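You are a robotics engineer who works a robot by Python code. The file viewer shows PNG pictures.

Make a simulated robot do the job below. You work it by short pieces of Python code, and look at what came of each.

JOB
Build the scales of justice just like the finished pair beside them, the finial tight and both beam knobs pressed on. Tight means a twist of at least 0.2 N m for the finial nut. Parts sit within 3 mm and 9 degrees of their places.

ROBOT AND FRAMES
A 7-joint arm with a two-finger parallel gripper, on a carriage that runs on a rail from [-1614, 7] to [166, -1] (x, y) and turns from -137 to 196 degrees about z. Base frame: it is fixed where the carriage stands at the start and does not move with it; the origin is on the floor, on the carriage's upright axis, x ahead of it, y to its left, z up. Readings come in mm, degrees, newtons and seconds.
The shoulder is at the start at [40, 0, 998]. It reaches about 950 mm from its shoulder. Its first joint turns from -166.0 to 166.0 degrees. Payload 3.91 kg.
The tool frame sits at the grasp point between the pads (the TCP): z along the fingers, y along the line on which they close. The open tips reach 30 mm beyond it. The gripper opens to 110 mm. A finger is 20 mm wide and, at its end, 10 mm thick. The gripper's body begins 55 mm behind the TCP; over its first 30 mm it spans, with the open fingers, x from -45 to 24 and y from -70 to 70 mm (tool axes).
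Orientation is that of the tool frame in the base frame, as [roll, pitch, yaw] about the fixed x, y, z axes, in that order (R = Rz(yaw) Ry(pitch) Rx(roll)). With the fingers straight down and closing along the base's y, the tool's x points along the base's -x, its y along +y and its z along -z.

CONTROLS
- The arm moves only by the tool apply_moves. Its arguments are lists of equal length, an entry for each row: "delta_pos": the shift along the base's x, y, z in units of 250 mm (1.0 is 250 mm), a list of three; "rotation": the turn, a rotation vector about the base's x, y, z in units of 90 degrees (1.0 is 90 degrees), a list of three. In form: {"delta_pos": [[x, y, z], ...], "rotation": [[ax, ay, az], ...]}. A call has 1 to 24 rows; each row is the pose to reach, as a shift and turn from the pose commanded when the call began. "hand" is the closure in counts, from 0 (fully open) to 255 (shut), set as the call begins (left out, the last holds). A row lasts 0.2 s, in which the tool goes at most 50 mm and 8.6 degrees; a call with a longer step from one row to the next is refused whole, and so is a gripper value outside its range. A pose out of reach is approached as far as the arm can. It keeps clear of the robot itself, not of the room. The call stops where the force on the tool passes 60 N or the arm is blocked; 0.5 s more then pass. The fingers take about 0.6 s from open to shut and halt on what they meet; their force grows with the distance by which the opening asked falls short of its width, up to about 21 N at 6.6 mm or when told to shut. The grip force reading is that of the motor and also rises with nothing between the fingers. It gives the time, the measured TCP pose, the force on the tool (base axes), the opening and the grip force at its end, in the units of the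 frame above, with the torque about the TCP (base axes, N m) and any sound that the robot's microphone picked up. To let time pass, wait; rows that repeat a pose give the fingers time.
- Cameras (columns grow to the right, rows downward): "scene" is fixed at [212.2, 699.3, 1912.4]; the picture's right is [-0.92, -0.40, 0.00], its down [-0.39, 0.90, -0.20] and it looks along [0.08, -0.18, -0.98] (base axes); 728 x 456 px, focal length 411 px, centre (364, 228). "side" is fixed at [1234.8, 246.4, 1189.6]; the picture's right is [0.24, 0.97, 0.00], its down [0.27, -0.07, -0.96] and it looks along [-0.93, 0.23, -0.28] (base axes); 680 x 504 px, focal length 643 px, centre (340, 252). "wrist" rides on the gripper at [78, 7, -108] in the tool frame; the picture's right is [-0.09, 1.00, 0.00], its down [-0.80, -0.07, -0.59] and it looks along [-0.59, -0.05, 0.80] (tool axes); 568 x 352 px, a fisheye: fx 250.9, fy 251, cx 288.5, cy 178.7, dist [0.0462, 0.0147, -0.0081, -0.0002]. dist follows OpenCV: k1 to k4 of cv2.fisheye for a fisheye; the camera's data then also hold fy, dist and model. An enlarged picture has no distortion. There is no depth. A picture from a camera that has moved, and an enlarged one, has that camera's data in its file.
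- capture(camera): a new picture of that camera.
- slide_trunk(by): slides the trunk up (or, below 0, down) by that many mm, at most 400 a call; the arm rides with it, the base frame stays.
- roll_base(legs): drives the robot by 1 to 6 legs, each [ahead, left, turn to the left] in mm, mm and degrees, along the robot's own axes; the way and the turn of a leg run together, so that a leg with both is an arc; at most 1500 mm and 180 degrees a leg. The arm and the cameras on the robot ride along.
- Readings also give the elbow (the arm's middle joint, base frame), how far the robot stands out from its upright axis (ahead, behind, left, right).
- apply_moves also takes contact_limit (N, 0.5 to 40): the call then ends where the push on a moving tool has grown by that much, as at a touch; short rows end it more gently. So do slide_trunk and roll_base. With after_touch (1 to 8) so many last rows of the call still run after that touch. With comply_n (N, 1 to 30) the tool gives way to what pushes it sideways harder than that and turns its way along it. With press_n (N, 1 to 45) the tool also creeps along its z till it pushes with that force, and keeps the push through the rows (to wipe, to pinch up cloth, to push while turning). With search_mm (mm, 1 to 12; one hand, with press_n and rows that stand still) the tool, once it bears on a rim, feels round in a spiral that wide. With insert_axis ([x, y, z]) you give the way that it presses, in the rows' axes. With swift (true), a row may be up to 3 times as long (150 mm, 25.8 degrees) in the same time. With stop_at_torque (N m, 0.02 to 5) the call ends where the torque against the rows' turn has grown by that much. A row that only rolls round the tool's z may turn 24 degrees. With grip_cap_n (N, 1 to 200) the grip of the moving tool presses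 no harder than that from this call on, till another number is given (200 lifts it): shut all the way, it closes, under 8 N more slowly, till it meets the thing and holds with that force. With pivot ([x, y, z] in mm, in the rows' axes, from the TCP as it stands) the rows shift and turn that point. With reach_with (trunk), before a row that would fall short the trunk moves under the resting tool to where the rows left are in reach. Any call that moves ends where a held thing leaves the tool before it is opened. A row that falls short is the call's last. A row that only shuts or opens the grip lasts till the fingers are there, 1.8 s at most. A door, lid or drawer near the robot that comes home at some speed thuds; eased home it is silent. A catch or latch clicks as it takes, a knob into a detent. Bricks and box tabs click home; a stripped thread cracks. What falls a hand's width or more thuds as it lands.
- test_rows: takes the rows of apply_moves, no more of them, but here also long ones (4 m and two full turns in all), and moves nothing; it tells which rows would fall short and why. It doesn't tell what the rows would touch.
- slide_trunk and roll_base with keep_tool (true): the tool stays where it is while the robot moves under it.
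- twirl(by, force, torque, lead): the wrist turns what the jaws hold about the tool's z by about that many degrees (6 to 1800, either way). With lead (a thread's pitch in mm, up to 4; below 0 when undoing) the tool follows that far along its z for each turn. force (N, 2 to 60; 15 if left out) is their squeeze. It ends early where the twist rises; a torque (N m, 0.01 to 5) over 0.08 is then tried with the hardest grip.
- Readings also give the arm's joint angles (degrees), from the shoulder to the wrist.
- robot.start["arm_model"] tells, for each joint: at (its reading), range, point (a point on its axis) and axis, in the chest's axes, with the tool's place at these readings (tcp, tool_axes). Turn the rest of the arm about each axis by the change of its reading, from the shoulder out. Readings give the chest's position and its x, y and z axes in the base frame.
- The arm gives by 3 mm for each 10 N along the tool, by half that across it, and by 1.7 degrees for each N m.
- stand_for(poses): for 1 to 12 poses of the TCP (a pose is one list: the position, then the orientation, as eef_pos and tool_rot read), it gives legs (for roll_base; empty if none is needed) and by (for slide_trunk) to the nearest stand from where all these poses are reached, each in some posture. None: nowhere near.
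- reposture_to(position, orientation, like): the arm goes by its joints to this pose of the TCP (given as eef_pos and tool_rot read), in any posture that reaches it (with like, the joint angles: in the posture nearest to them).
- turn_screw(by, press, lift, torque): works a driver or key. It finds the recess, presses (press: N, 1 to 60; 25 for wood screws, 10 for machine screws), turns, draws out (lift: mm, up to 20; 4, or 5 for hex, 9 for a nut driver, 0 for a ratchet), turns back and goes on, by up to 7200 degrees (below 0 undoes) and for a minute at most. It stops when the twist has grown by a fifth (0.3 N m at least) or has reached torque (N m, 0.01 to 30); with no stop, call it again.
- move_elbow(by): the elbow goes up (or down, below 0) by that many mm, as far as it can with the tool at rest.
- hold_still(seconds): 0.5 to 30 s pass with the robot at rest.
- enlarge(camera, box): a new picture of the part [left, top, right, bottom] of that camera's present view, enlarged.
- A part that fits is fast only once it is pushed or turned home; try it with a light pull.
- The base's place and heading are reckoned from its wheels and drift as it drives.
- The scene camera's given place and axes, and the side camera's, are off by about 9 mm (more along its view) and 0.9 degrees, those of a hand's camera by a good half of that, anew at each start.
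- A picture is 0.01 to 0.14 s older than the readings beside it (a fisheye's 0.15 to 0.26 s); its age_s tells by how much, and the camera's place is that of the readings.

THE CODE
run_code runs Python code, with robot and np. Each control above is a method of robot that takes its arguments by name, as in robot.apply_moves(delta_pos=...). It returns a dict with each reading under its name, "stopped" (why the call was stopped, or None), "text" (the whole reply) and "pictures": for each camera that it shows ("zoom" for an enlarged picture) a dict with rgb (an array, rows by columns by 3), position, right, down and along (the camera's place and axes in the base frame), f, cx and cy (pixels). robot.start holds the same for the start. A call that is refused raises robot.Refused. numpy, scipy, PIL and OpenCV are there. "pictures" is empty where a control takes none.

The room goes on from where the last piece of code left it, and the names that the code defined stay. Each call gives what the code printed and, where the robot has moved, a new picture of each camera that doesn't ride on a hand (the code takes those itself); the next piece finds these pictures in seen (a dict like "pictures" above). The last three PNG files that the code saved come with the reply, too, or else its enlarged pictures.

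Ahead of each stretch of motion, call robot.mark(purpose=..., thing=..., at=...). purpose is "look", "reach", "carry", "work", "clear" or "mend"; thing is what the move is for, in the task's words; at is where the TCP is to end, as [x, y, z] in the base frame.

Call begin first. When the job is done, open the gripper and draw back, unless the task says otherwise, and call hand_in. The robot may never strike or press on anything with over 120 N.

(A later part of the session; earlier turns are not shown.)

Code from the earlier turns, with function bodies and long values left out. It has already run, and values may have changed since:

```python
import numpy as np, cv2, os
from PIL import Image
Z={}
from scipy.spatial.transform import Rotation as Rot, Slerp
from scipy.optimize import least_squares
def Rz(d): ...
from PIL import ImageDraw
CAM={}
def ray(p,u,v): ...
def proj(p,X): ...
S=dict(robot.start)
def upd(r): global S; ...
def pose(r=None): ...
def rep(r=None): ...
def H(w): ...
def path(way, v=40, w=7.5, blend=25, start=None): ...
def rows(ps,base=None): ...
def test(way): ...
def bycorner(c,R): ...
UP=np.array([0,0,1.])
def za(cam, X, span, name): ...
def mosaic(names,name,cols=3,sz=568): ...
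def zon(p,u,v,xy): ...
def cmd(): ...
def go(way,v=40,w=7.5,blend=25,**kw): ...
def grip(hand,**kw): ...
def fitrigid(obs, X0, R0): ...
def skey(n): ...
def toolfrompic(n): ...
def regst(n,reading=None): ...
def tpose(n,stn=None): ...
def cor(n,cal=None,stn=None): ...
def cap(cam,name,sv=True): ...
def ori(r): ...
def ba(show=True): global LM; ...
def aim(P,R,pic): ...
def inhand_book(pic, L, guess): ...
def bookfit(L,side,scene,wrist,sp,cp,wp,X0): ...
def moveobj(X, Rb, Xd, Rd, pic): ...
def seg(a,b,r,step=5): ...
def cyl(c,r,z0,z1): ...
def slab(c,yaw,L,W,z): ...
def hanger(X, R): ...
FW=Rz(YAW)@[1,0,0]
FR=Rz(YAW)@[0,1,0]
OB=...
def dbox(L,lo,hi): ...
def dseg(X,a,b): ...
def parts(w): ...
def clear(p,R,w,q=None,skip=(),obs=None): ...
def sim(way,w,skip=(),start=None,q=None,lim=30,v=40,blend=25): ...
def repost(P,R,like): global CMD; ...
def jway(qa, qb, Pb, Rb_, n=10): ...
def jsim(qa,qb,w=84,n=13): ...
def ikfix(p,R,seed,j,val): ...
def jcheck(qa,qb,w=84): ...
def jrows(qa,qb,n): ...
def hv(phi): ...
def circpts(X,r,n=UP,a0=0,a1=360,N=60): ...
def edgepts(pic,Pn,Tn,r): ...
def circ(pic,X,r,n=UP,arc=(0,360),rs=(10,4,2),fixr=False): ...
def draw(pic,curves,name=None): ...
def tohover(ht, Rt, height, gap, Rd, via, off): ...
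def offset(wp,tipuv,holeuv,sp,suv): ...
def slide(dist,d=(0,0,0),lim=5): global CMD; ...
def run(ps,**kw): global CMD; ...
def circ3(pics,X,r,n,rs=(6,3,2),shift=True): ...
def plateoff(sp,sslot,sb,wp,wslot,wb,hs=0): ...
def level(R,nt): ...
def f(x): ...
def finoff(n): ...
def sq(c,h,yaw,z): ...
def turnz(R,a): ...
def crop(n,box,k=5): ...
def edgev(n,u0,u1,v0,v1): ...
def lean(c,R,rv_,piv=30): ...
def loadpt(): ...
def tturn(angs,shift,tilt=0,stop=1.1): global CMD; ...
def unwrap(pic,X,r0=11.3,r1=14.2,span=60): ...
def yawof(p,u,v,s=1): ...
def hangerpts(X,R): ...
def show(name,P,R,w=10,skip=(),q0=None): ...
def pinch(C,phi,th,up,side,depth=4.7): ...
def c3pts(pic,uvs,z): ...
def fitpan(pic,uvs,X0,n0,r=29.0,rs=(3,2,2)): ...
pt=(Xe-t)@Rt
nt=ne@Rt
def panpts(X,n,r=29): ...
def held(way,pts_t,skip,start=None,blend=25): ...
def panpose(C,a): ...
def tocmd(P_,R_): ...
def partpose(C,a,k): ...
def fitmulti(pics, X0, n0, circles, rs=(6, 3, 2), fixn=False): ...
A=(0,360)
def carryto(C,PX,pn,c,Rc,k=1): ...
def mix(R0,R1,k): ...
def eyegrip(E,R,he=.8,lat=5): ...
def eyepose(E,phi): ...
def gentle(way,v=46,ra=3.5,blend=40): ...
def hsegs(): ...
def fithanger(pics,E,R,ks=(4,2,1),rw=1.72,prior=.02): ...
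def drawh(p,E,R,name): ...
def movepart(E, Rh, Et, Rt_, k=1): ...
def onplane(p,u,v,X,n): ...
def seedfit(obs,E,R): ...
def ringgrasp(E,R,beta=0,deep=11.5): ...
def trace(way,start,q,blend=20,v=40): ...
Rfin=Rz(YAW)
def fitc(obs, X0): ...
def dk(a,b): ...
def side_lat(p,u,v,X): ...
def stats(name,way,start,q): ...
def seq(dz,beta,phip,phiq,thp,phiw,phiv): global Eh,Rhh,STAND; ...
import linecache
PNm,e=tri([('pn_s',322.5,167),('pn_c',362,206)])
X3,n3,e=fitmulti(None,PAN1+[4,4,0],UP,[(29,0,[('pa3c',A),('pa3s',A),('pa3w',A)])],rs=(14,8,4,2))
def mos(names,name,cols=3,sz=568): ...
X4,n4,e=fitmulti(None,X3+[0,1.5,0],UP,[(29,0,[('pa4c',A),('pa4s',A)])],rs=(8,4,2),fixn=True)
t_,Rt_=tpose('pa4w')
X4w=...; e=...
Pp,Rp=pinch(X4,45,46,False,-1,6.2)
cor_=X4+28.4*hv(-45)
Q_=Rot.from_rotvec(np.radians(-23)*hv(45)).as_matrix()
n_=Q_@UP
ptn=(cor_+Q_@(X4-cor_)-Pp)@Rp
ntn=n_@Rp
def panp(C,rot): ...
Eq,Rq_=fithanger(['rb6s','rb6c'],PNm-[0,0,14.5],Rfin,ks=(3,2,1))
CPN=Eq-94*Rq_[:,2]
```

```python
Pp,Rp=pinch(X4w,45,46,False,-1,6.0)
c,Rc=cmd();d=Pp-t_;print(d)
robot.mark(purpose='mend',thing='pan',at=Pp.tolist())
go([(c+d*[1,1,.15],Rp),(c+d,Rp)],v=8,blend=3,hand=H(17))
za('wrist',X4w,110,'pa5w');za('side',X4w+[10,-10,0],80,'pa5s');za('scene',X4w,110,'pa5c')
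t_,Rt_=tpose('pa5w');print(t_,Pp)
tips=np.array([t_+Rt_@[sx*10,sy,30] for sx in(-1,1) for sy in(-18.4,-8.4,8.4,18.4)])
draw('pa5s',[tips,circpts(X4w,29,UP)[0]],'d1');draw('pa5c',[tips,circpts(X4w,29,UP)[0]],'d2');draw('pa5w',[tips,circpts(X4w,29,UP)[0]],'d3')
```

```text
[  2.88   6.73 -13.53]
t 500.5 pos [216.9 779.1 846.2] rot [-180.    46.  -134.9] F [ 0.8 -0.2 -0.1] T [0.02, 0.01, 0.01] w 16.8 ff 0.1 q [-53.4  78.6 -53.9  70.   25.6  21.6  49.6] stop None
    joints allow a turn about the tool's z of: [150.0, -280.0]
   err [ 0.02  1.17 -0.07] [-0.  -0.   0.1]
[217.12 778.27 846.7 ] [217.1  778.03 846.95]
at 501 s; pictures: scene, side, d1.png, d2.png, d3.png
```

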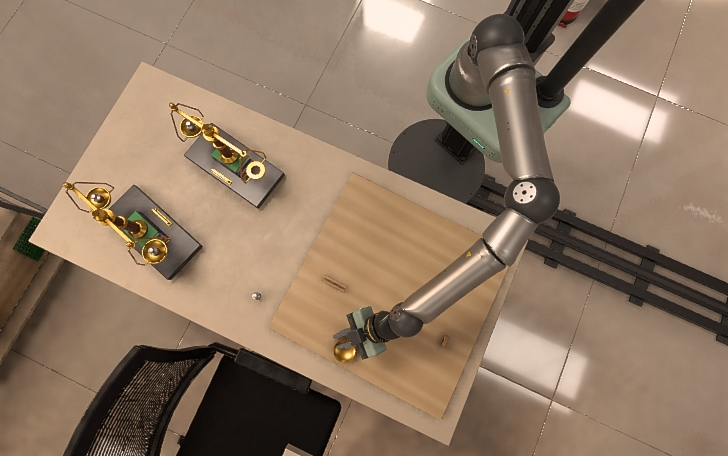

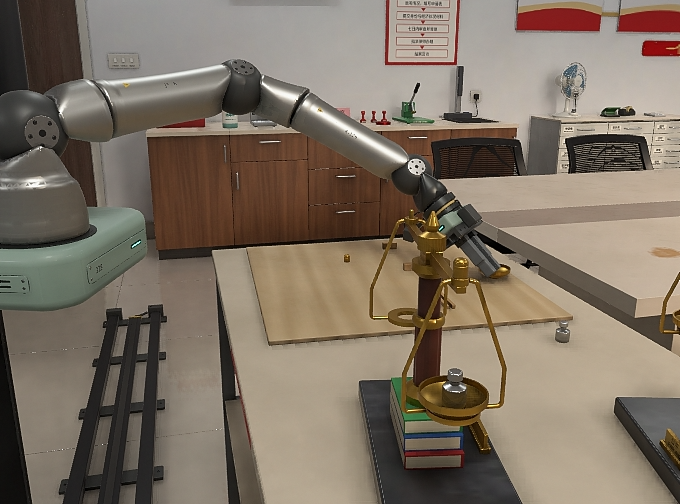

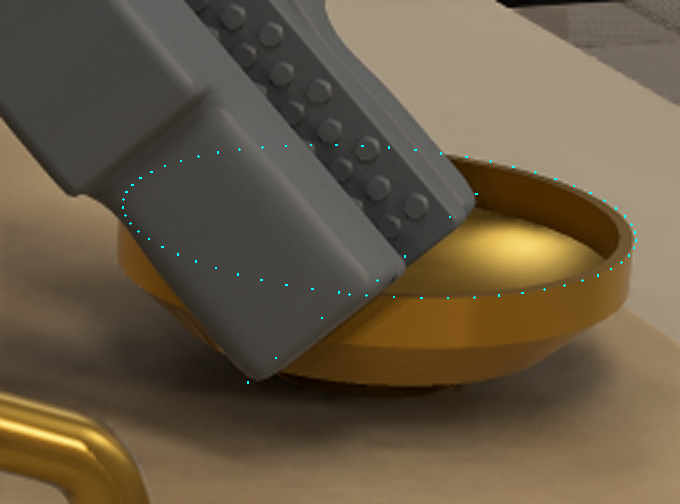

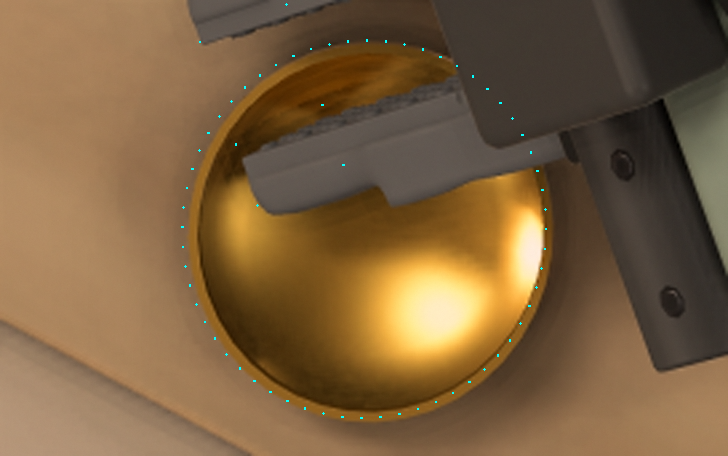

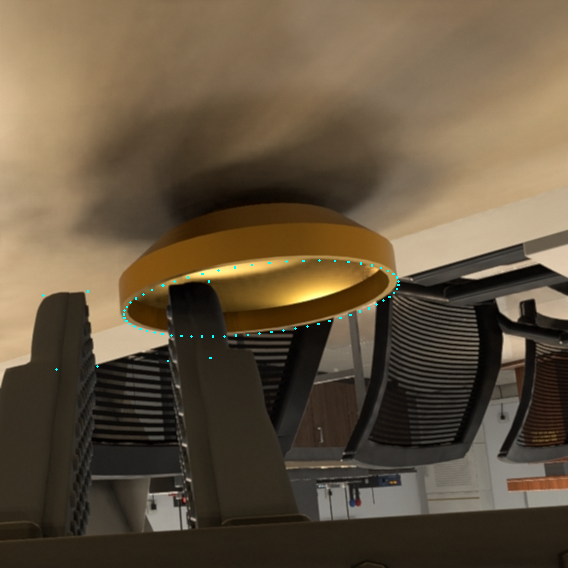

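```python
grip(255)
za('wrist',X4w,110,'pa6w');za('side',X4w+[10,-10,0],80,'pa6s');za('scene',X4w,110,'pa6c')
X6,n6,e=fitmulti(None,X4w+[1,1,0],UP,[(29,0,[('pa6c',A),('pa6s',A)])],rs=(20,10,4,2));print(X6,n6,e)
draw('pa6s',[circpts(X6,29,n6)[0]],'d1');draw('pa6c',[circpts(X6,29,n6)[0]],'d2');draw('pa6w',[circpts(X6,29,n6)[0]],'d3')
t_,Rt_=tpose('pa6w');m=t_+Rt_@[10,0,30];print('depth',(X6-m)@n6,'radial',(m-X6)@hv(-45),'along',(m-X6)@hv(45))
```

```text
t 501.1 pos [216.1 779.6 848.3] rot [ 179.8   46.1 -135.1] F [-0.6 -0.3  2.5] T [0.07, 0.05, 0.01] w 4.3 ff 20.9 q [-53.4  78.4 -53.8  70.2  25.6  21.4  49.6] stop None
    mean force: [-0.16, -0.12, 1.19] | joints allow a turn about the tool's z of: [150.0, -280.0]
   err [-0.78  1.67  2.03] [0.17 0.03 0.04]
[207.51 807.65 824.73] [-0.01  0.01  1.  ] 0.23638741849319272
depth 4.233302724518346 radial 25.835425479045234 along 0.5940785819298295
at 501 s; pictures: scene, side, d1.png, d2.png, d3.png
```

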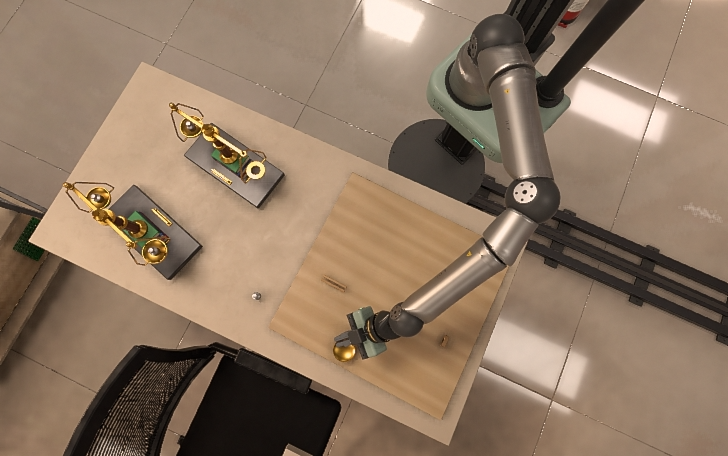

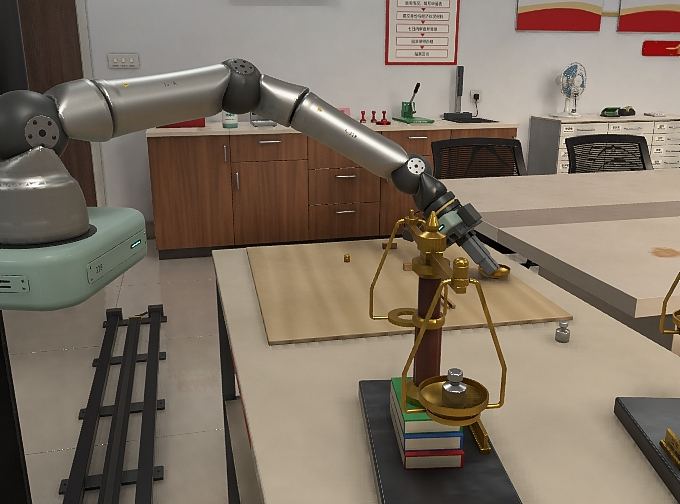

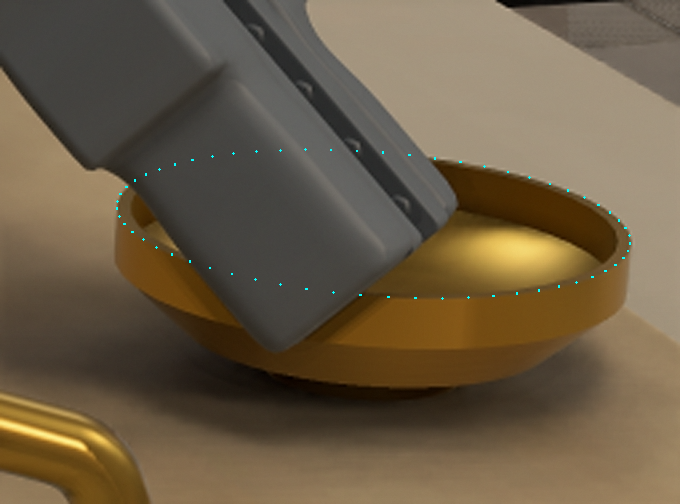

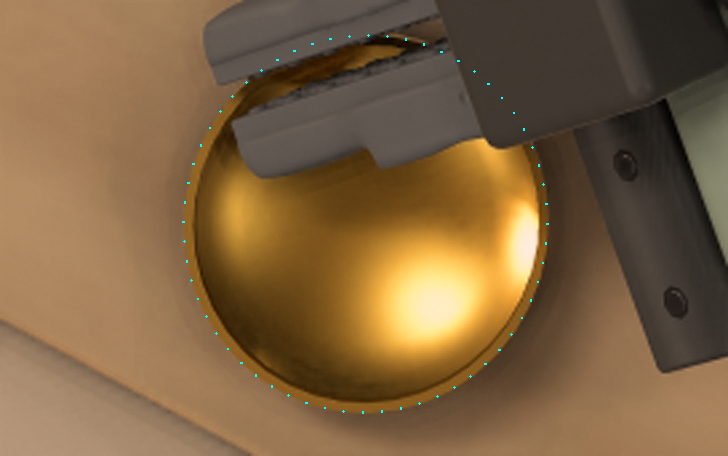

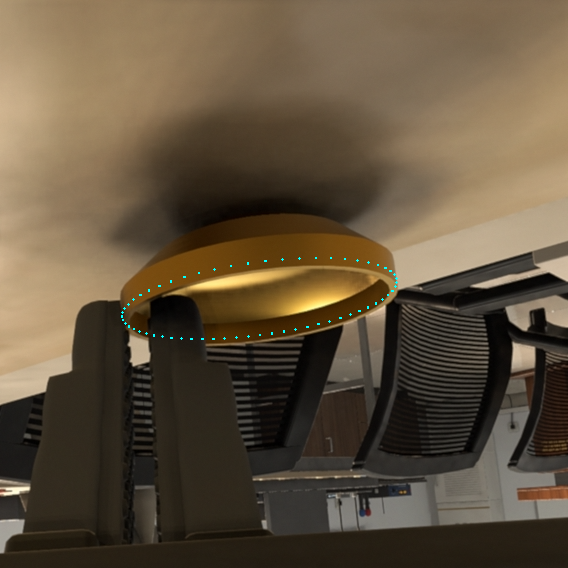

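```python
c,Rc=cmd()
robot.mark(purpose='carry',thing='pan',at=panp(CPN,-108)[0].tolist())
go([(c+[0,0,20],Rc)],v=8)
P_=X6+[0,0,10]
za('wrist',P_,110,'pa7w');za('side',P_,90,'pa7s');za('scene',P_,110,'pa7c')
```

```text
t 502.2 pos [216.3 778.7 864.9] rot [-179.8   45.9 -134.9] F [-0.2  0.5 -0.8] T [-0.02, -0.02, 0.01] w 3.1 ff 20.7 q [-53.7  76.5 -54.1  70.9  25.   22.4  48.8] stop None
    joints allow a turn about the tool's z of: [150.0, -280.0]
   err [-0.58  0.77 -1.37] [-0.17 -0.03 -0.04]
at 502 s; pictures: scene, side, pa7w.png, pa7s.png, pa7c.png
```

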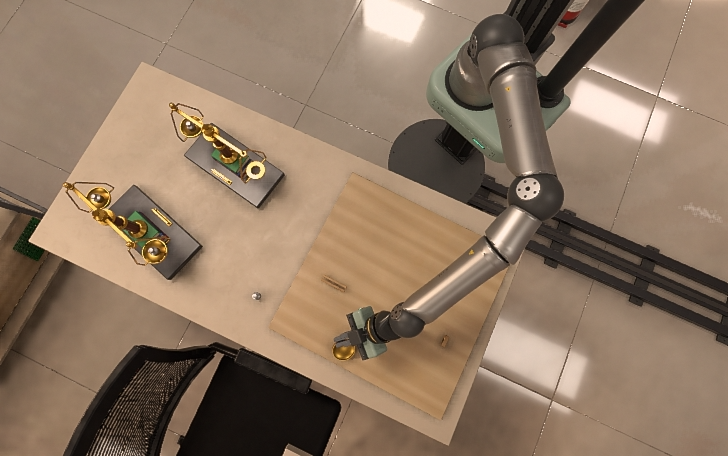

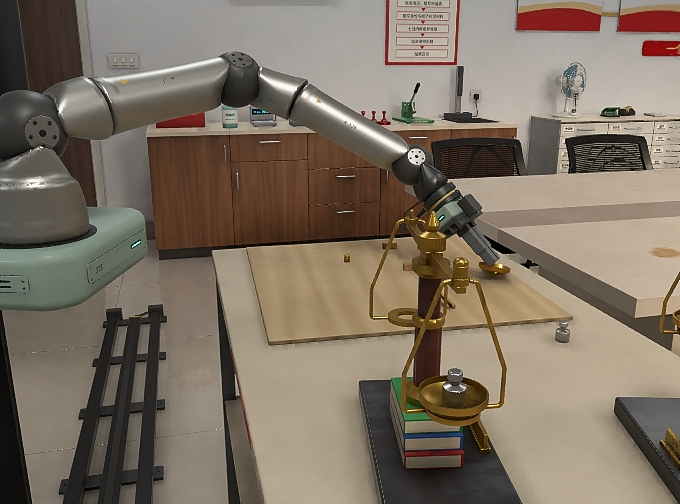

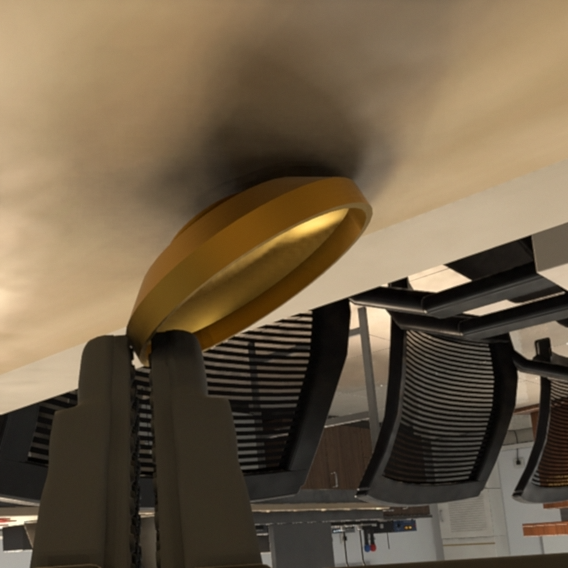

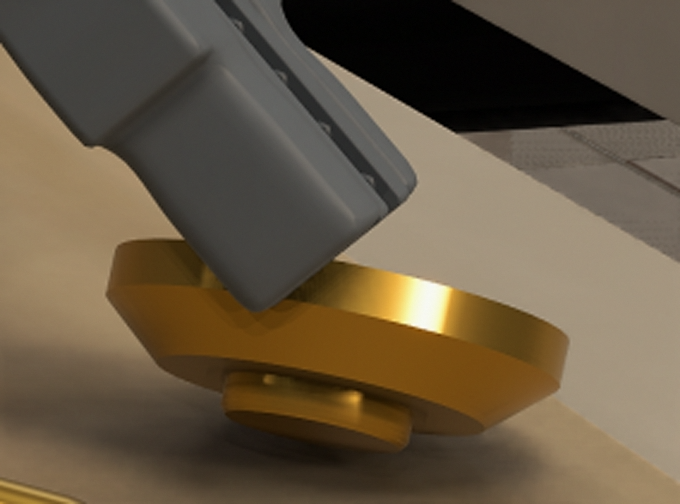

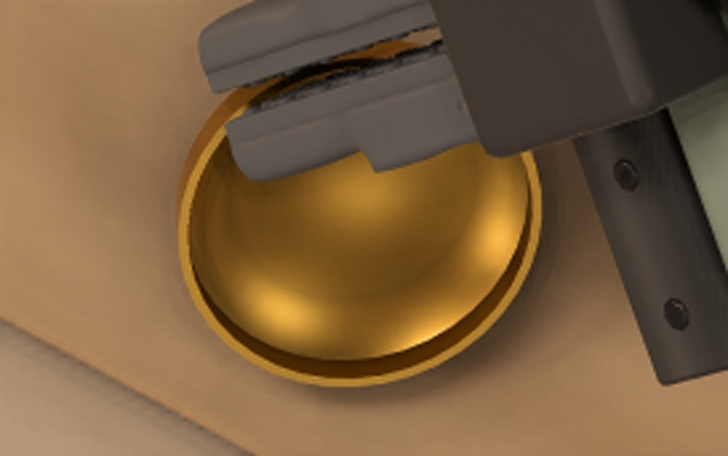

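```python
def fitpose(obs,X0,n0):
    # obs: (picture, height, radius, [(u,v)...]) of circles about the part's axis
    X0=np.array(X0,float);n0=np.array(n0,float)/np.linalg.norm(n0);e1=np.cross(n0,[0,1,0]);e1/=np.linalg.norm(e1);e2=np.cross(n0,e1)
    def unp(x):
        n=n0+np.radians(x[3])*e1+np.radians(x[4])*e2;return X0+x[:3],n/np.linalg.norm(n)
    def f(x):
        X,n=unp(x);o=[]
        for p,h,r_,uv in obs:
            C=proj(p,circpts(X+h*n,r_,n,N=180)[0]);sc=np.linalg.norm(C-C.mean(0),axis=1).max()/r_;D=np.roll(C,-1,0)-C;L=(D**2).sum(1)+1e-12
            for q_ in uv:
                s_=np.clip(((q_-C)*D).sum(1)/L,0,1);V=q_-C-s_[:,None]*D;d=np.linalg.norm(V,axis=1);i=d.argmin();o.append(d[i]*np.sign(V[i,0]*D[i,1]-V[i,1]*D[i,0])/sc)
        return np.r_[o,x*.005]
    s=least_squares(f,np.zeros(5),loss='soft_l1',f_scale=.4);return (*unp(s.x),np.abs(s.fun).mean())
X7,n7,e=fitpose([('pa7c',0,29,[(178,235),(193,160),(200,305),(260,365),(345,387),(440,360),(510,295),(542,210),(535,155)]),
 ('pa7w',0,29,[(140,350),(165,318),(230,262),(300,220),(355,202),(372,212),(350,250),(290,296),(220,343)]),
 ('pa7s',0,29,[(118,244),(150,239),(340,262),(430,280),(500,302),(567,338)])],X6+[1,-1,5],UP+.45*hv(135))
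print(X7,n7,np.degrees(np.arccos(n7[2])),e,'lowest',circpts(X7-18.2*n7,11.8,n7)[0][:,2].min(),circpts(X7-13.2*n7,20,n7)[0][:,2].min())
def dp(X,n,pics):
    for i,p in enumerate(pics): draw(p,[circpts(X,29,n,N=120)[0],circpts(X-18.2*n,11.8,n)[0]],'d%d'%(i+1))
dp(X7,n7,['pa7w','pa7s','pa7c'])
```

```text
[208.45 807.46 829.67] [-0.3   0.32  0.9 ] 25.967195188693065 0.22333428086392815 lowest 808.1382629513965 809.0437195779016
at 502 s; pictures: d1.png, d2.png, d3.png
```

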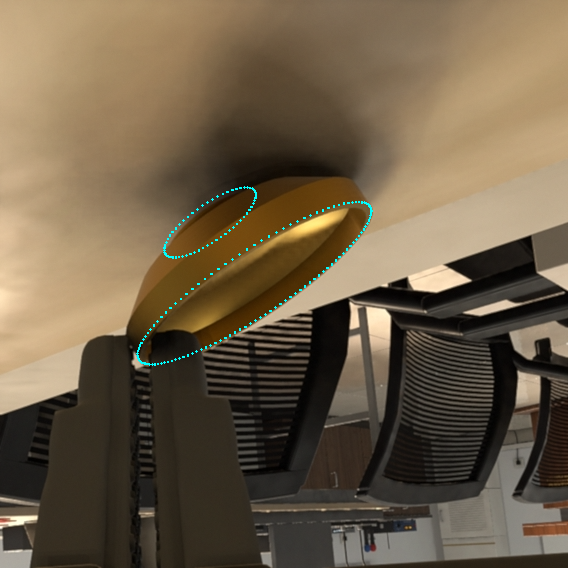

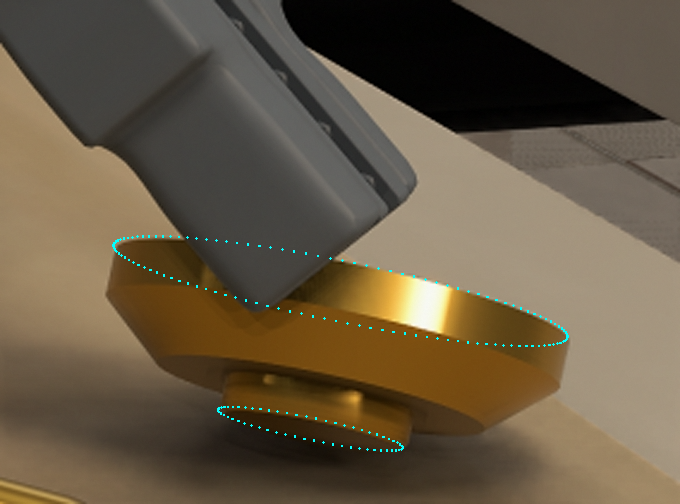

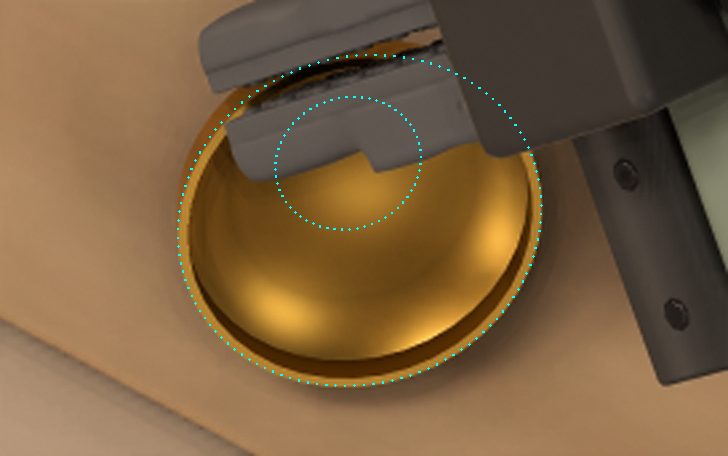

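```python
t_,Rt_=tpose('pa7w');ptn=(X7-t_)@Rt_;ntn=n7@Rt_
c,Rc=cmd()
Pl,Rl_=carryto(X7+[4,-6,10],X7,n7,c,Rc)
Pm,Rm=carryto(X7+[1,-2,7],X7,n7,c,Rc,.4)
way=[(Pm,Rm),(Pl,Rl_)]
sim(way,3,skip=('pan1',))
print('lowest hand point',min((Pl+Rl_@np.array(v))[2] for v in([24,-70,-55],[24,70,-55],[108,-10,-98],[108,25,-98],[10,-13,30])))
go(way,v=14,w=5)
P_=X7+[4,-6,10]
za('wrist',P_,110,'pa8w');za('side',P_,90,'pa8s');za('scene',P_,110,'pa8c')
t_,Rt_=tpose('pa8w');dp(t_+Rt_@ptn,Rt_@ntn,['pa8w','pa8s','pa8c'])
```

```text
5 rows; ik err 0.0 margin 42 jump 10 q [-40.22  62.77 -28.31  87.59  22.62 -12.02  48.66] {'sup': (29.9, 'cam', 4)}
lowest hand point 829.9272112202352
t 504.0 pos [228.6 763.2 861.1] rot [ 144.8   40.9 -159.5] F [-0.4 -0.1 -1.3] T [-0.03, 0.0, -0.02] w 3.1 ff 20.9 q [-39.7  61.7 -27.4  87.7  25.5 -11.8  44.4] stop None
    joints allow a turn about the tool's z of: [250.0, -330.0]
   err [-1.49  0.85  0.41] [-0.02 -0.17  0.11]
at 504 s; pictures: scene, side, d1.png, d2.png, d3.png
```

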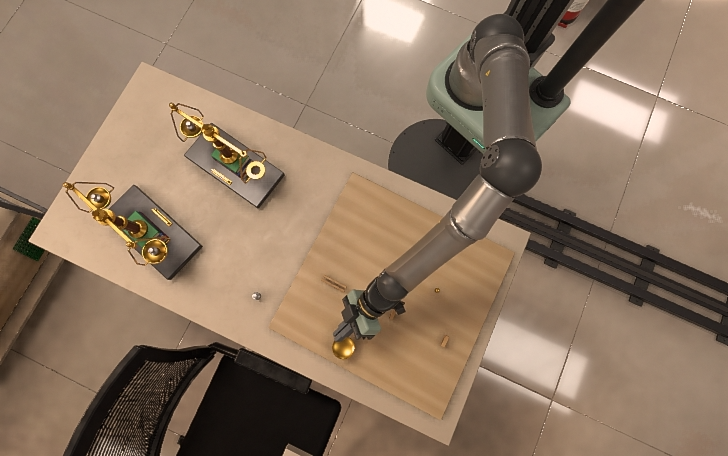

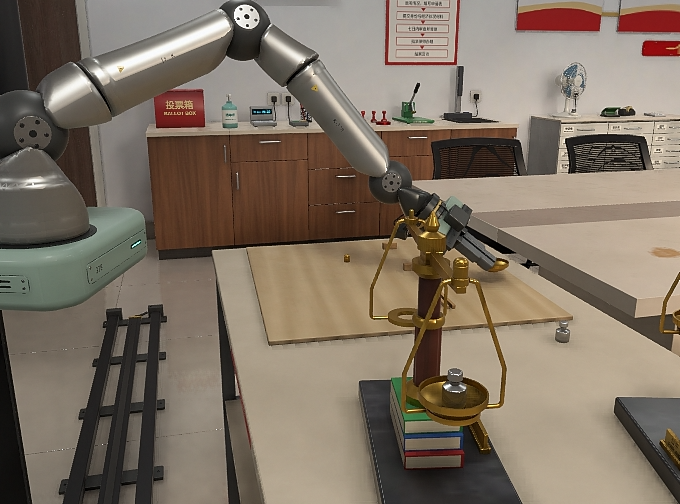

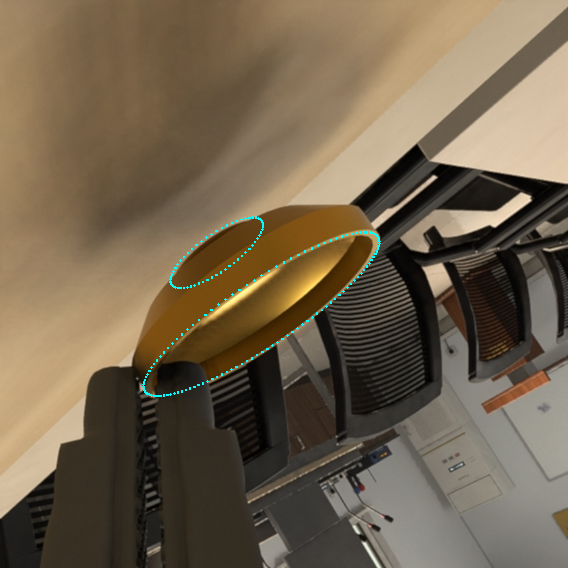

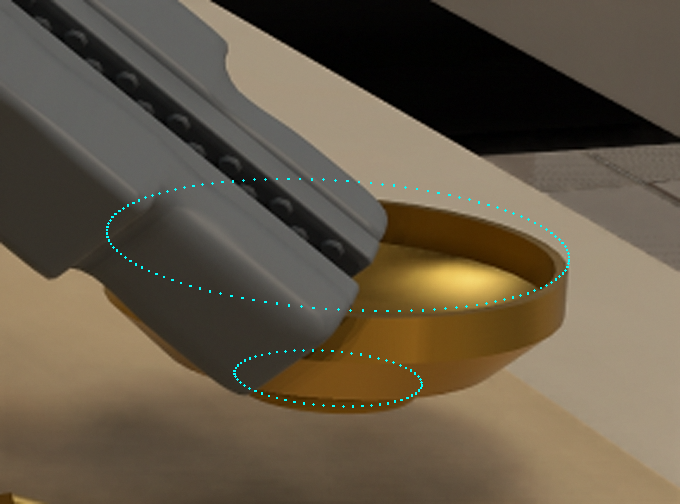

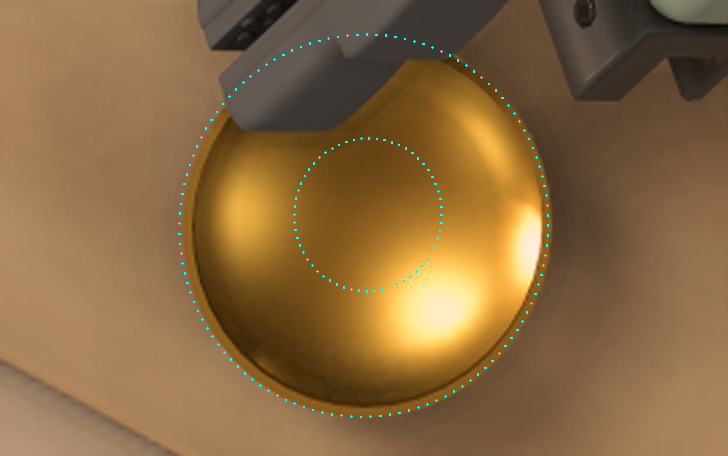

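```python
c,Rc=cmd();Xn=t_+Rt_@ptn;print(Xn,Rt_@ntn)
R0_=level(Rt_,ntn)
def panp(C,rot): R=Rz(rot)@R0_;return np.array(C)-R@ptn,R
PTn=panpts(ptn,ntn)
way=[panp(Xn+[15,-15,35],-6),panp([380,650,925],-50),panp(CPN-100*FW+8*FR+[0,0,16],-98),panp(CPN-45*FW+[0,0,13],-108),panp(CPN+[0,0,12],-108)]
sim(way,3,skip=('pan1',),blend=20);held(way,PTn,('pan1',),blend=20)
Q=trace(way,cmd(),np.array(S['joint angles']),v=36);print(Q.round().astype(int))
Pq,Rq=panp(CPN,-108);print({n:(round(float(d)),k) for n,(d,k) in clear(Pq,Rq,14,Q[-1,:7]).items() if d<40})
```

```text
[212.67 800.78 840.95] [-0. -0.  1.]
18 rows; ik err 0.0 margin 30 jump 8 q [-34.83  87.65 -85.65  81.87  37.46  66.68 109.61] {'h2': (14.7, 'tip+', 17)}
held part {'h2': (7.4, 16)}
[[ -41   62  -29   89   27  -11   45    0   72  371 1251]
 [ -46   60  -36   91   32   -7   47    0   48  358 1261]
 [ -52   62  -45   94   38   -3   51    0   20  348 1255]
 [ -56   65  -52   97   42    2   56    0   -6  340 1242]
 [ -60   68  -60   98   44    8   61    0  -26  334 1225]
 [ -62   71  -65  100   45   14   67    0  -39  331 1208]
 [ -63   74  -70  101   45   20   72    0  -47  331 1193]
 [ -63   76  -74  101   44   26   78    0  -49  334 1179]
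 [ -63   79  -77  100   43   32   83    0  -47  339 1163]
 [ -61   81  -79   99   42   38   88    0  -41  346 1150]
 [ -59   83  -81   98   41   44   93    0  -31  354 1140]
 [ -57   84  -83   97   40   49   97    0  -18  363 1132]
 [ -54   85  -84   95   39   55  101    0   -3  372 1126]
 [ -51   86  -85   93   38   60  105    0   15  381 1122]
 [ -46   87  -86   90   38   65  108    0   45  394 1118]
 [ -40   88  -86   85   37   68  111    0   83  407 1113]
 [ -36   88  -86   83   37   67  110    0  110  413 1112]
 [ -35   88  -86   82   37   67  110    0  119  414 1112]]
{'h2': (12, 'tip+'), 'beam': (30, 'body')}
at 504 s; pictures: none, as the robot has not moved
```

```python
robot.mark(purpose='carry',thing='pan',at=Pq.tolist())
go(way,v=35,w=6.5,blend=20)
za('wrist',CPN+[0,0,-3],120,'pb1w');za('side',CPN+[0,0,-3],110,'pb1s');za('scene',CPN,130,'pb1c')
t_,Rt_=tpose('pb1w');Xn=t_+Rt_@ptn;nn_=Rt_@ntn;print(Xn-CPN,nn_)
def dp2(X,n,Rg,ng,pics):
    for i,p in enumerate(pics): draw(p,[circpts(X,29,n,N=120)[0],circpts(X-18.2*n,11.8,n)[0],circpts(Rg,23,ng,N=60)[0],circpts(Rg,12.75,ng,N=40)[0]],'d%d'%(i+1))
RG=Eq-107.2*Rq_[:,2]
dp2(Xn,nn_,RG,Rq_[:,2],['pb1w','pb1s','pb1c'])
```

```text
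t 508.4 pos [558.4 488.2 963.5] rot [144.8  40.4  92.5] F [-0.2 -0.1 -1.3] T [0.0, 0.02, 0.02] w 3.1 ff 20.8 q [-34.6  88.7 -88.   81.   39.5  68.2 108.2] stop None
    joints allow a turn about the tool's z of: [70.0, -330.0]
   err [0.3  2.17 1.73] [ 0.23 -0.09 -0.08]
[ 1.04  2.81 14.02] [-0. -0.  1.]
at 508 s; pictures: scene, side, d1.png, d2.png, d3.png
```

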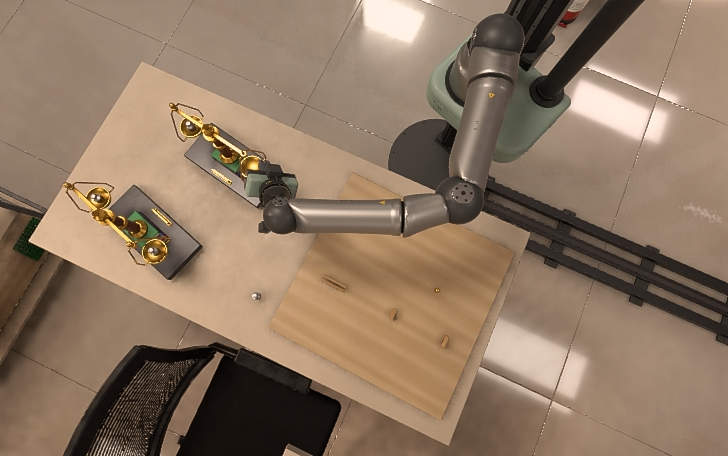

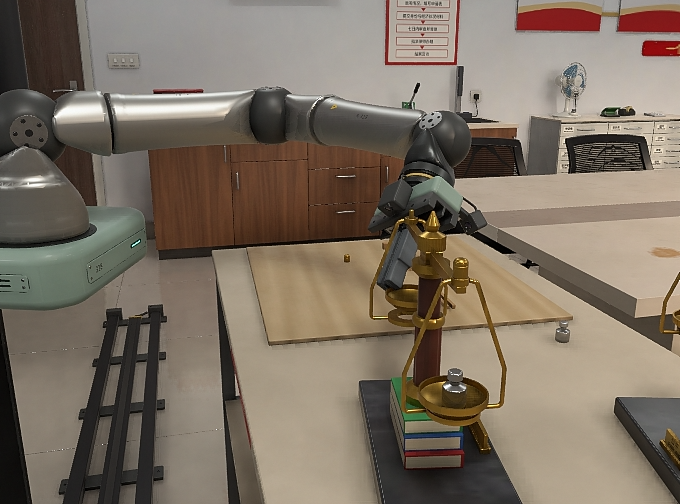

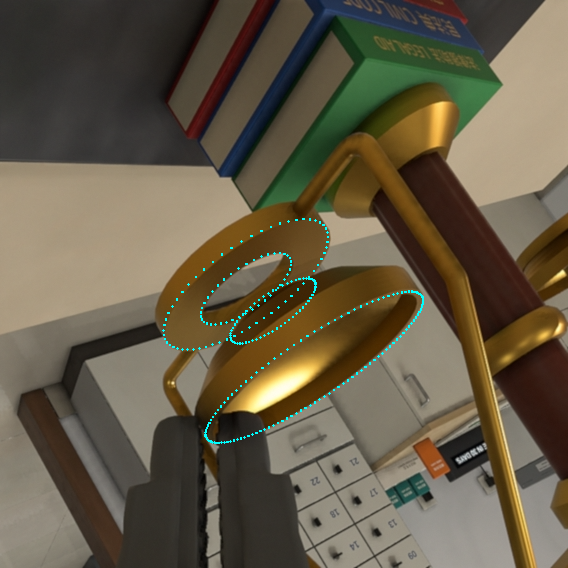

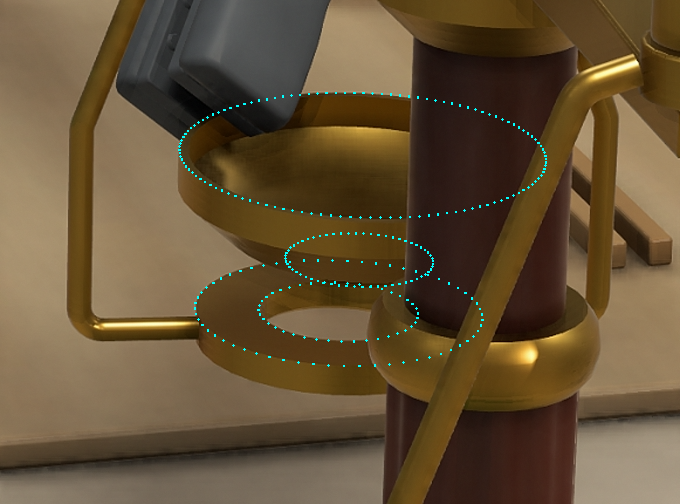

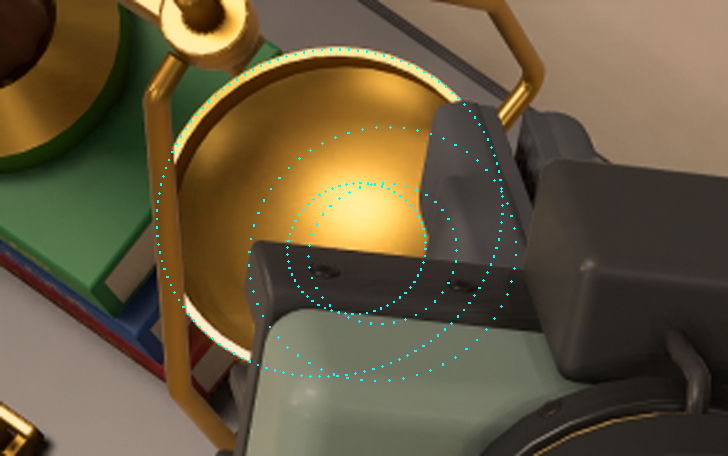

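```python
Xm,nm,e=fitmulti(None,Xn,nn_,[(29,0,[('pb1c',A),('pb1s',A),('pb1w',A)])],rs=(3,2,2));print(Xm-CPN,nm,e)
Rm_,ng,e=fitmulti(None,RG,UP,[(23,0,[('pb1s',A),('pb1w',A)]),(12.75,0,[('pb1s',A),('pb1w',A)])],rs=(4,3,2),fixn=True);print(Rm_-RG,e)
stub=Xm-18.2*nm;d=RG-stub;print('to ring',d)
c,Rc=cmd()
go([(c+[d[0],d[1],-2.5],Rc),(c+[d[0],d[1],d[2]+2.5],Rc)],v=5,blend=2)
za('wrist',RG+[0,0,3],70,'pb2w');za('side',RG+[0,0,6],90,'pb2s');za('scene',CPN,110,'pb2c')
t_,Rt_=tpose('pb2w');Xn=t_+Rt_@ptn;nn_=Rt_@ntn;print(Xn-CPN,nn_)
Xm,nm,e=fitmulti(None,Xn,nn_,[(29,0,[('pb2c',A),('pb2s',A),('pb2w',A)])],rs=(5,3,2));print(Xm-CPN,nm,e,'stub',Xm-18.2*nm-RG)
dp2(Xm,nm,RG,Rq_[:,2],['pb2w','pb2s','pb2c'])
```

```text
[ 1.61  2.51 13.93] [0.02 0.01 1.  ] 0.4686384417707037
[-0.02  0.13  0.29] 0.26838875064068646
to ring [-1.21 -2.43 -8.93]
t 509.4 pos [557.5 484.4 956.5] rot [144.8  40.4  92.8] F [ 0.2 -1.1  0. ] T [0.0, 0.01, -0.01] w 3.1 ff 21.3 q [-35.1  89.1 -87.5  82.2  39.9  67.4 108.2] stop None
    joints allow a turn about the tool's z of: [70.0, -340.0]
   err [0.61 0.8  1.17] [ 0.23 -0.08  0.22]
[-0.38 -1.29  7.01] [-0.   -0.01  1.  ]
[-0.11 -1.67  6.84] [ 0.02 -0.01  1.  ] 0.34440156514622733 stub [-0.5  -1.56  1.84]
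at 509 s; pictures: scene, side, d1.png, d2.png, d3.png
```

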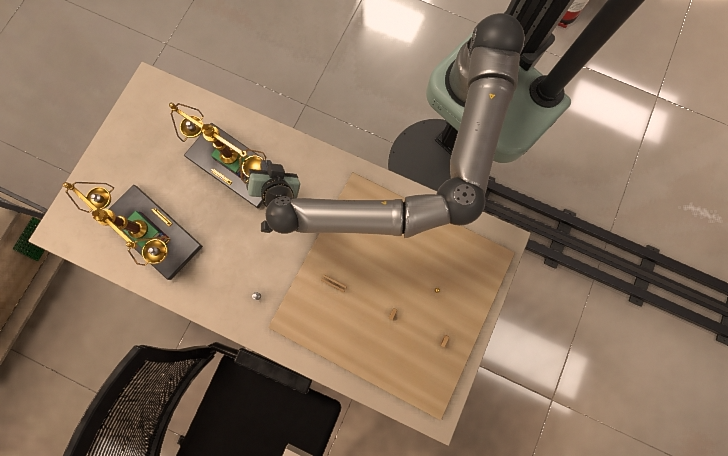

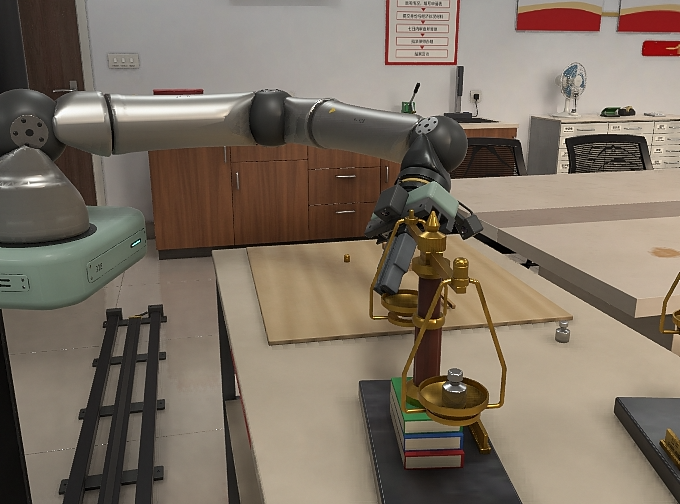

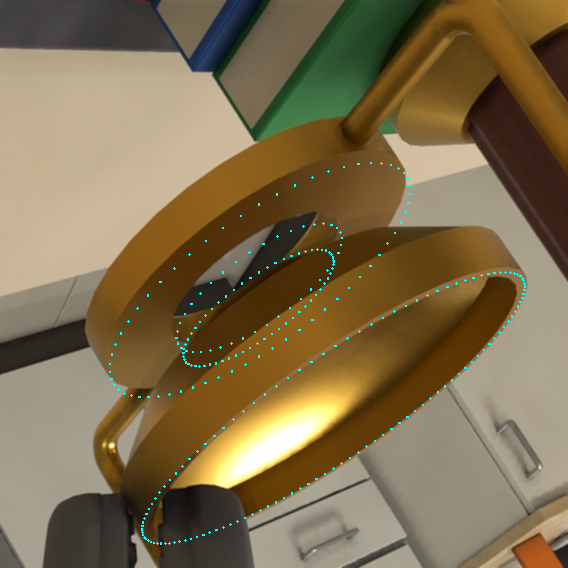

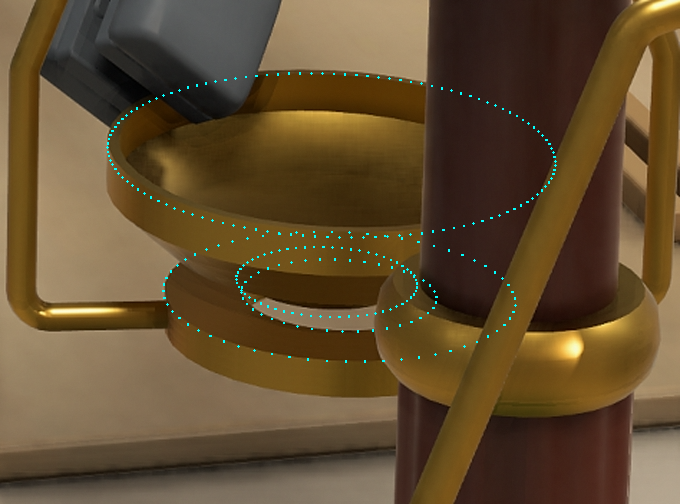

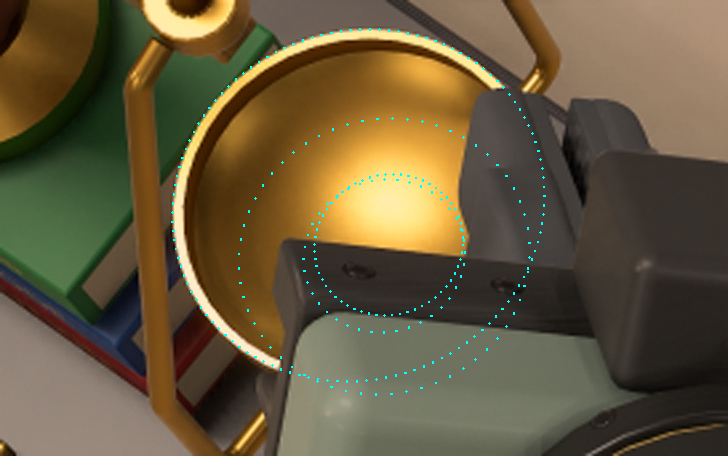

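```python
c,Rc=cmd();d=np.array([.4,1.6,0])
run([(c+d+[0,0,z_],Rc) for z_ in(0,-.5,-1.5,-3,-4.5,-5.7)],contact_limit=2.5)
za('wrist',RG+[0,0,3],70,'pb3w');za('side',RG+[0,0,6],90,'pb3s');za('scene',CPN,110,'pb3c')
t_,Rt_=tpose('pb3w');Xn=t_+Rt_@ptn;nn_=Rt_@ntn;print(Xn-CPN,nn_)
Xm,nm,e=fitmulti(None,Xn,nn_,[(29,0,[('pb3c',A),('pb3s',A),('pb3w',A)])],rs=(5,3,2));print(Xm-CPN,nm,e,'stub',Xm-18.2*nm-RG)
dp2(Xm,nm,RG,Rq_[:,2],['pb3w','pb3s','pb3c'])
```

```text
t 510.9 pos [557.5 485.5 950. ] rot [144.8  40.4  92.8] F [ 0.   0.4 -0.9] T [0.01, -0.01, 0.01] w 3.1 ff 21.2 q [-35.2  89.6 -87.   82.2  40.1  67.1 108.7] stop None
    joints allow a turn about the tool's z of: [70.0, -340.0]
   err [0.21 0.3  0.37] [ 0.23 -0.08  0.22]
[-0.1  -0.66  0.92] [-0. -0.  1.]
[-1.11 -0.91  0.75] [ 0.   -0.01  1.  ] 0.5548750386530941 stub [-1.21 -0.68 -4.25]
at 511 s; pictures: scene, side, d1.png, d2.png, d3.png
```

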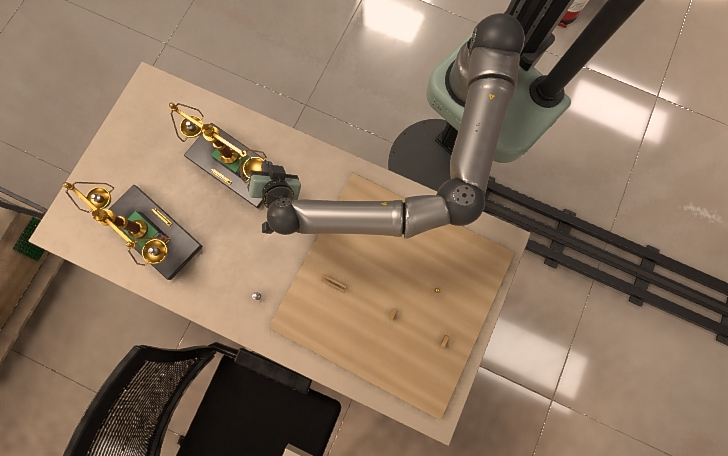

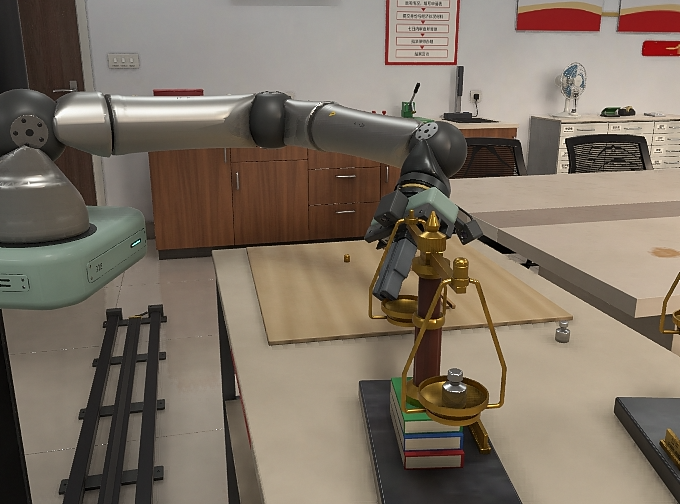

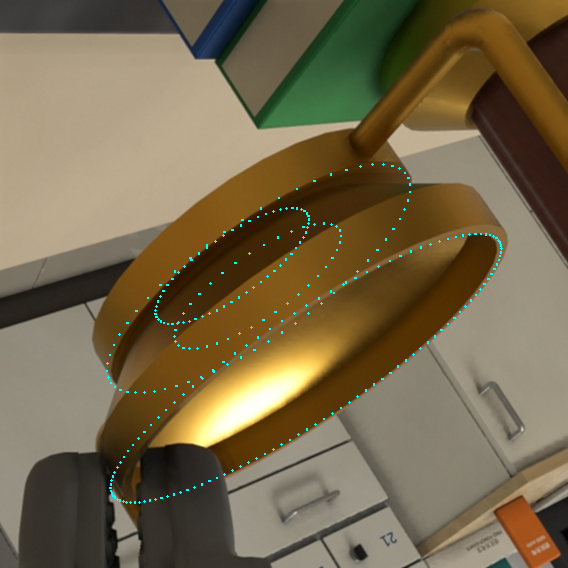

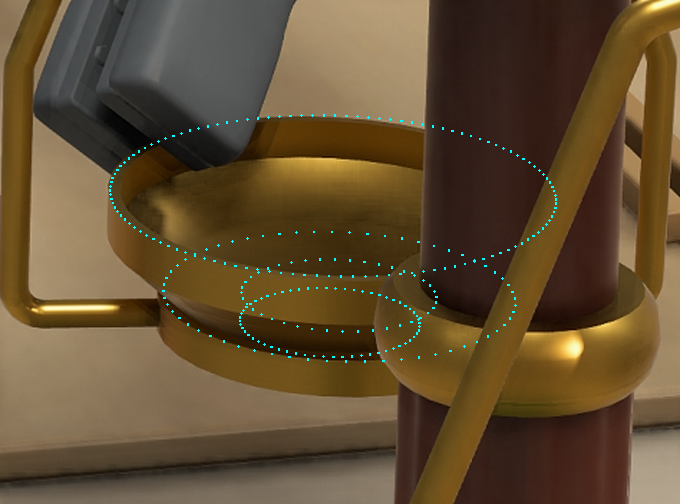

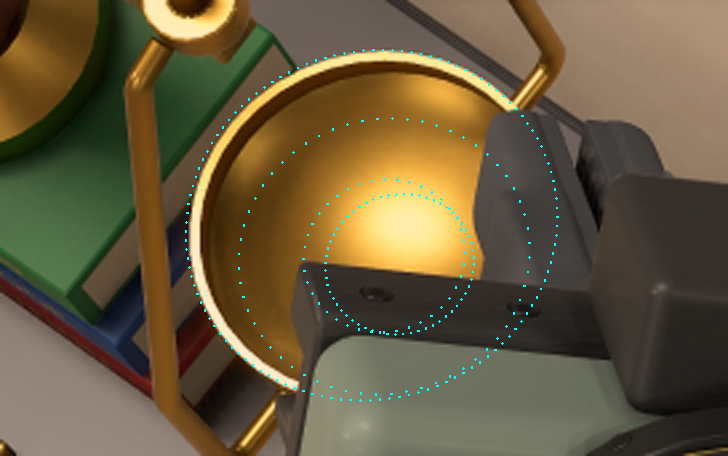

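```python
c,Rc=cmd()
run([(c+[.2,.5,-.9],Rc)])
robot.mark(purpose='clear',thing='pan',at=(c+[-60,12,22]).tolist())
grip(H(13))
za('wrist',RG+[0,0,3],80,'pb4w');za('side',RG+[0,0,6],90,'pb4s');za('scene',CPN,110,'pb4c')
Xm,nm,e=fitmulti(None,CPN,UP,[(29,0,[('pb4c',A),('pb4s',A),('pb4w',A)])],rs=(8,4,2));print(Xm-CPN,nm,e,'stub',Xm-18.2*nm-RG)
dp2(Xm,nm,RG,Rq_[:,2],['pb4w','pb4s','pb4c'])
```

```text
t 511.2 pos [557.5 485.5 950. ] rot [144.8  40.4  92.8] F [ 0.6  0.4 -0.3] T [0.03, 0.0, 0.0] w 3.1 ff 21.0 q [-35.2  89.6 -87.   82.2  40.1  67.1 108.7] stop None
    joints allow a turn about the tool's z of: [70.0, -340.0]
   err [ 0.01 -0.2   1.27] [ 0.23 -0.08  0.22]
t 511.8 pos [558.  485.9 950.1] rot [144.8  40.4  92.8] F [ 0.  -0.3  0.5] T [0.02, 0.01, 0.02] w 13.4 ff 0.0 q [-35.1  89.6 -87.   82.   40.1  67.2 108.7] stop None
    mean force: [0.21, 0.21, -0.37] | joints allow a turn about the tool's z of: [70.0, -340.0]
   err [0.51 0.2  1.37] [ 0.23 -0.08  0.22]
[-1.32  0.03  0.37] [-0.01  0.01  1.  ] 0.273722829550475 stub [-1.15 -0.07 -4.63]
at 512 s; pictures: scene, side, d1.png, d2.png, d3.png
```

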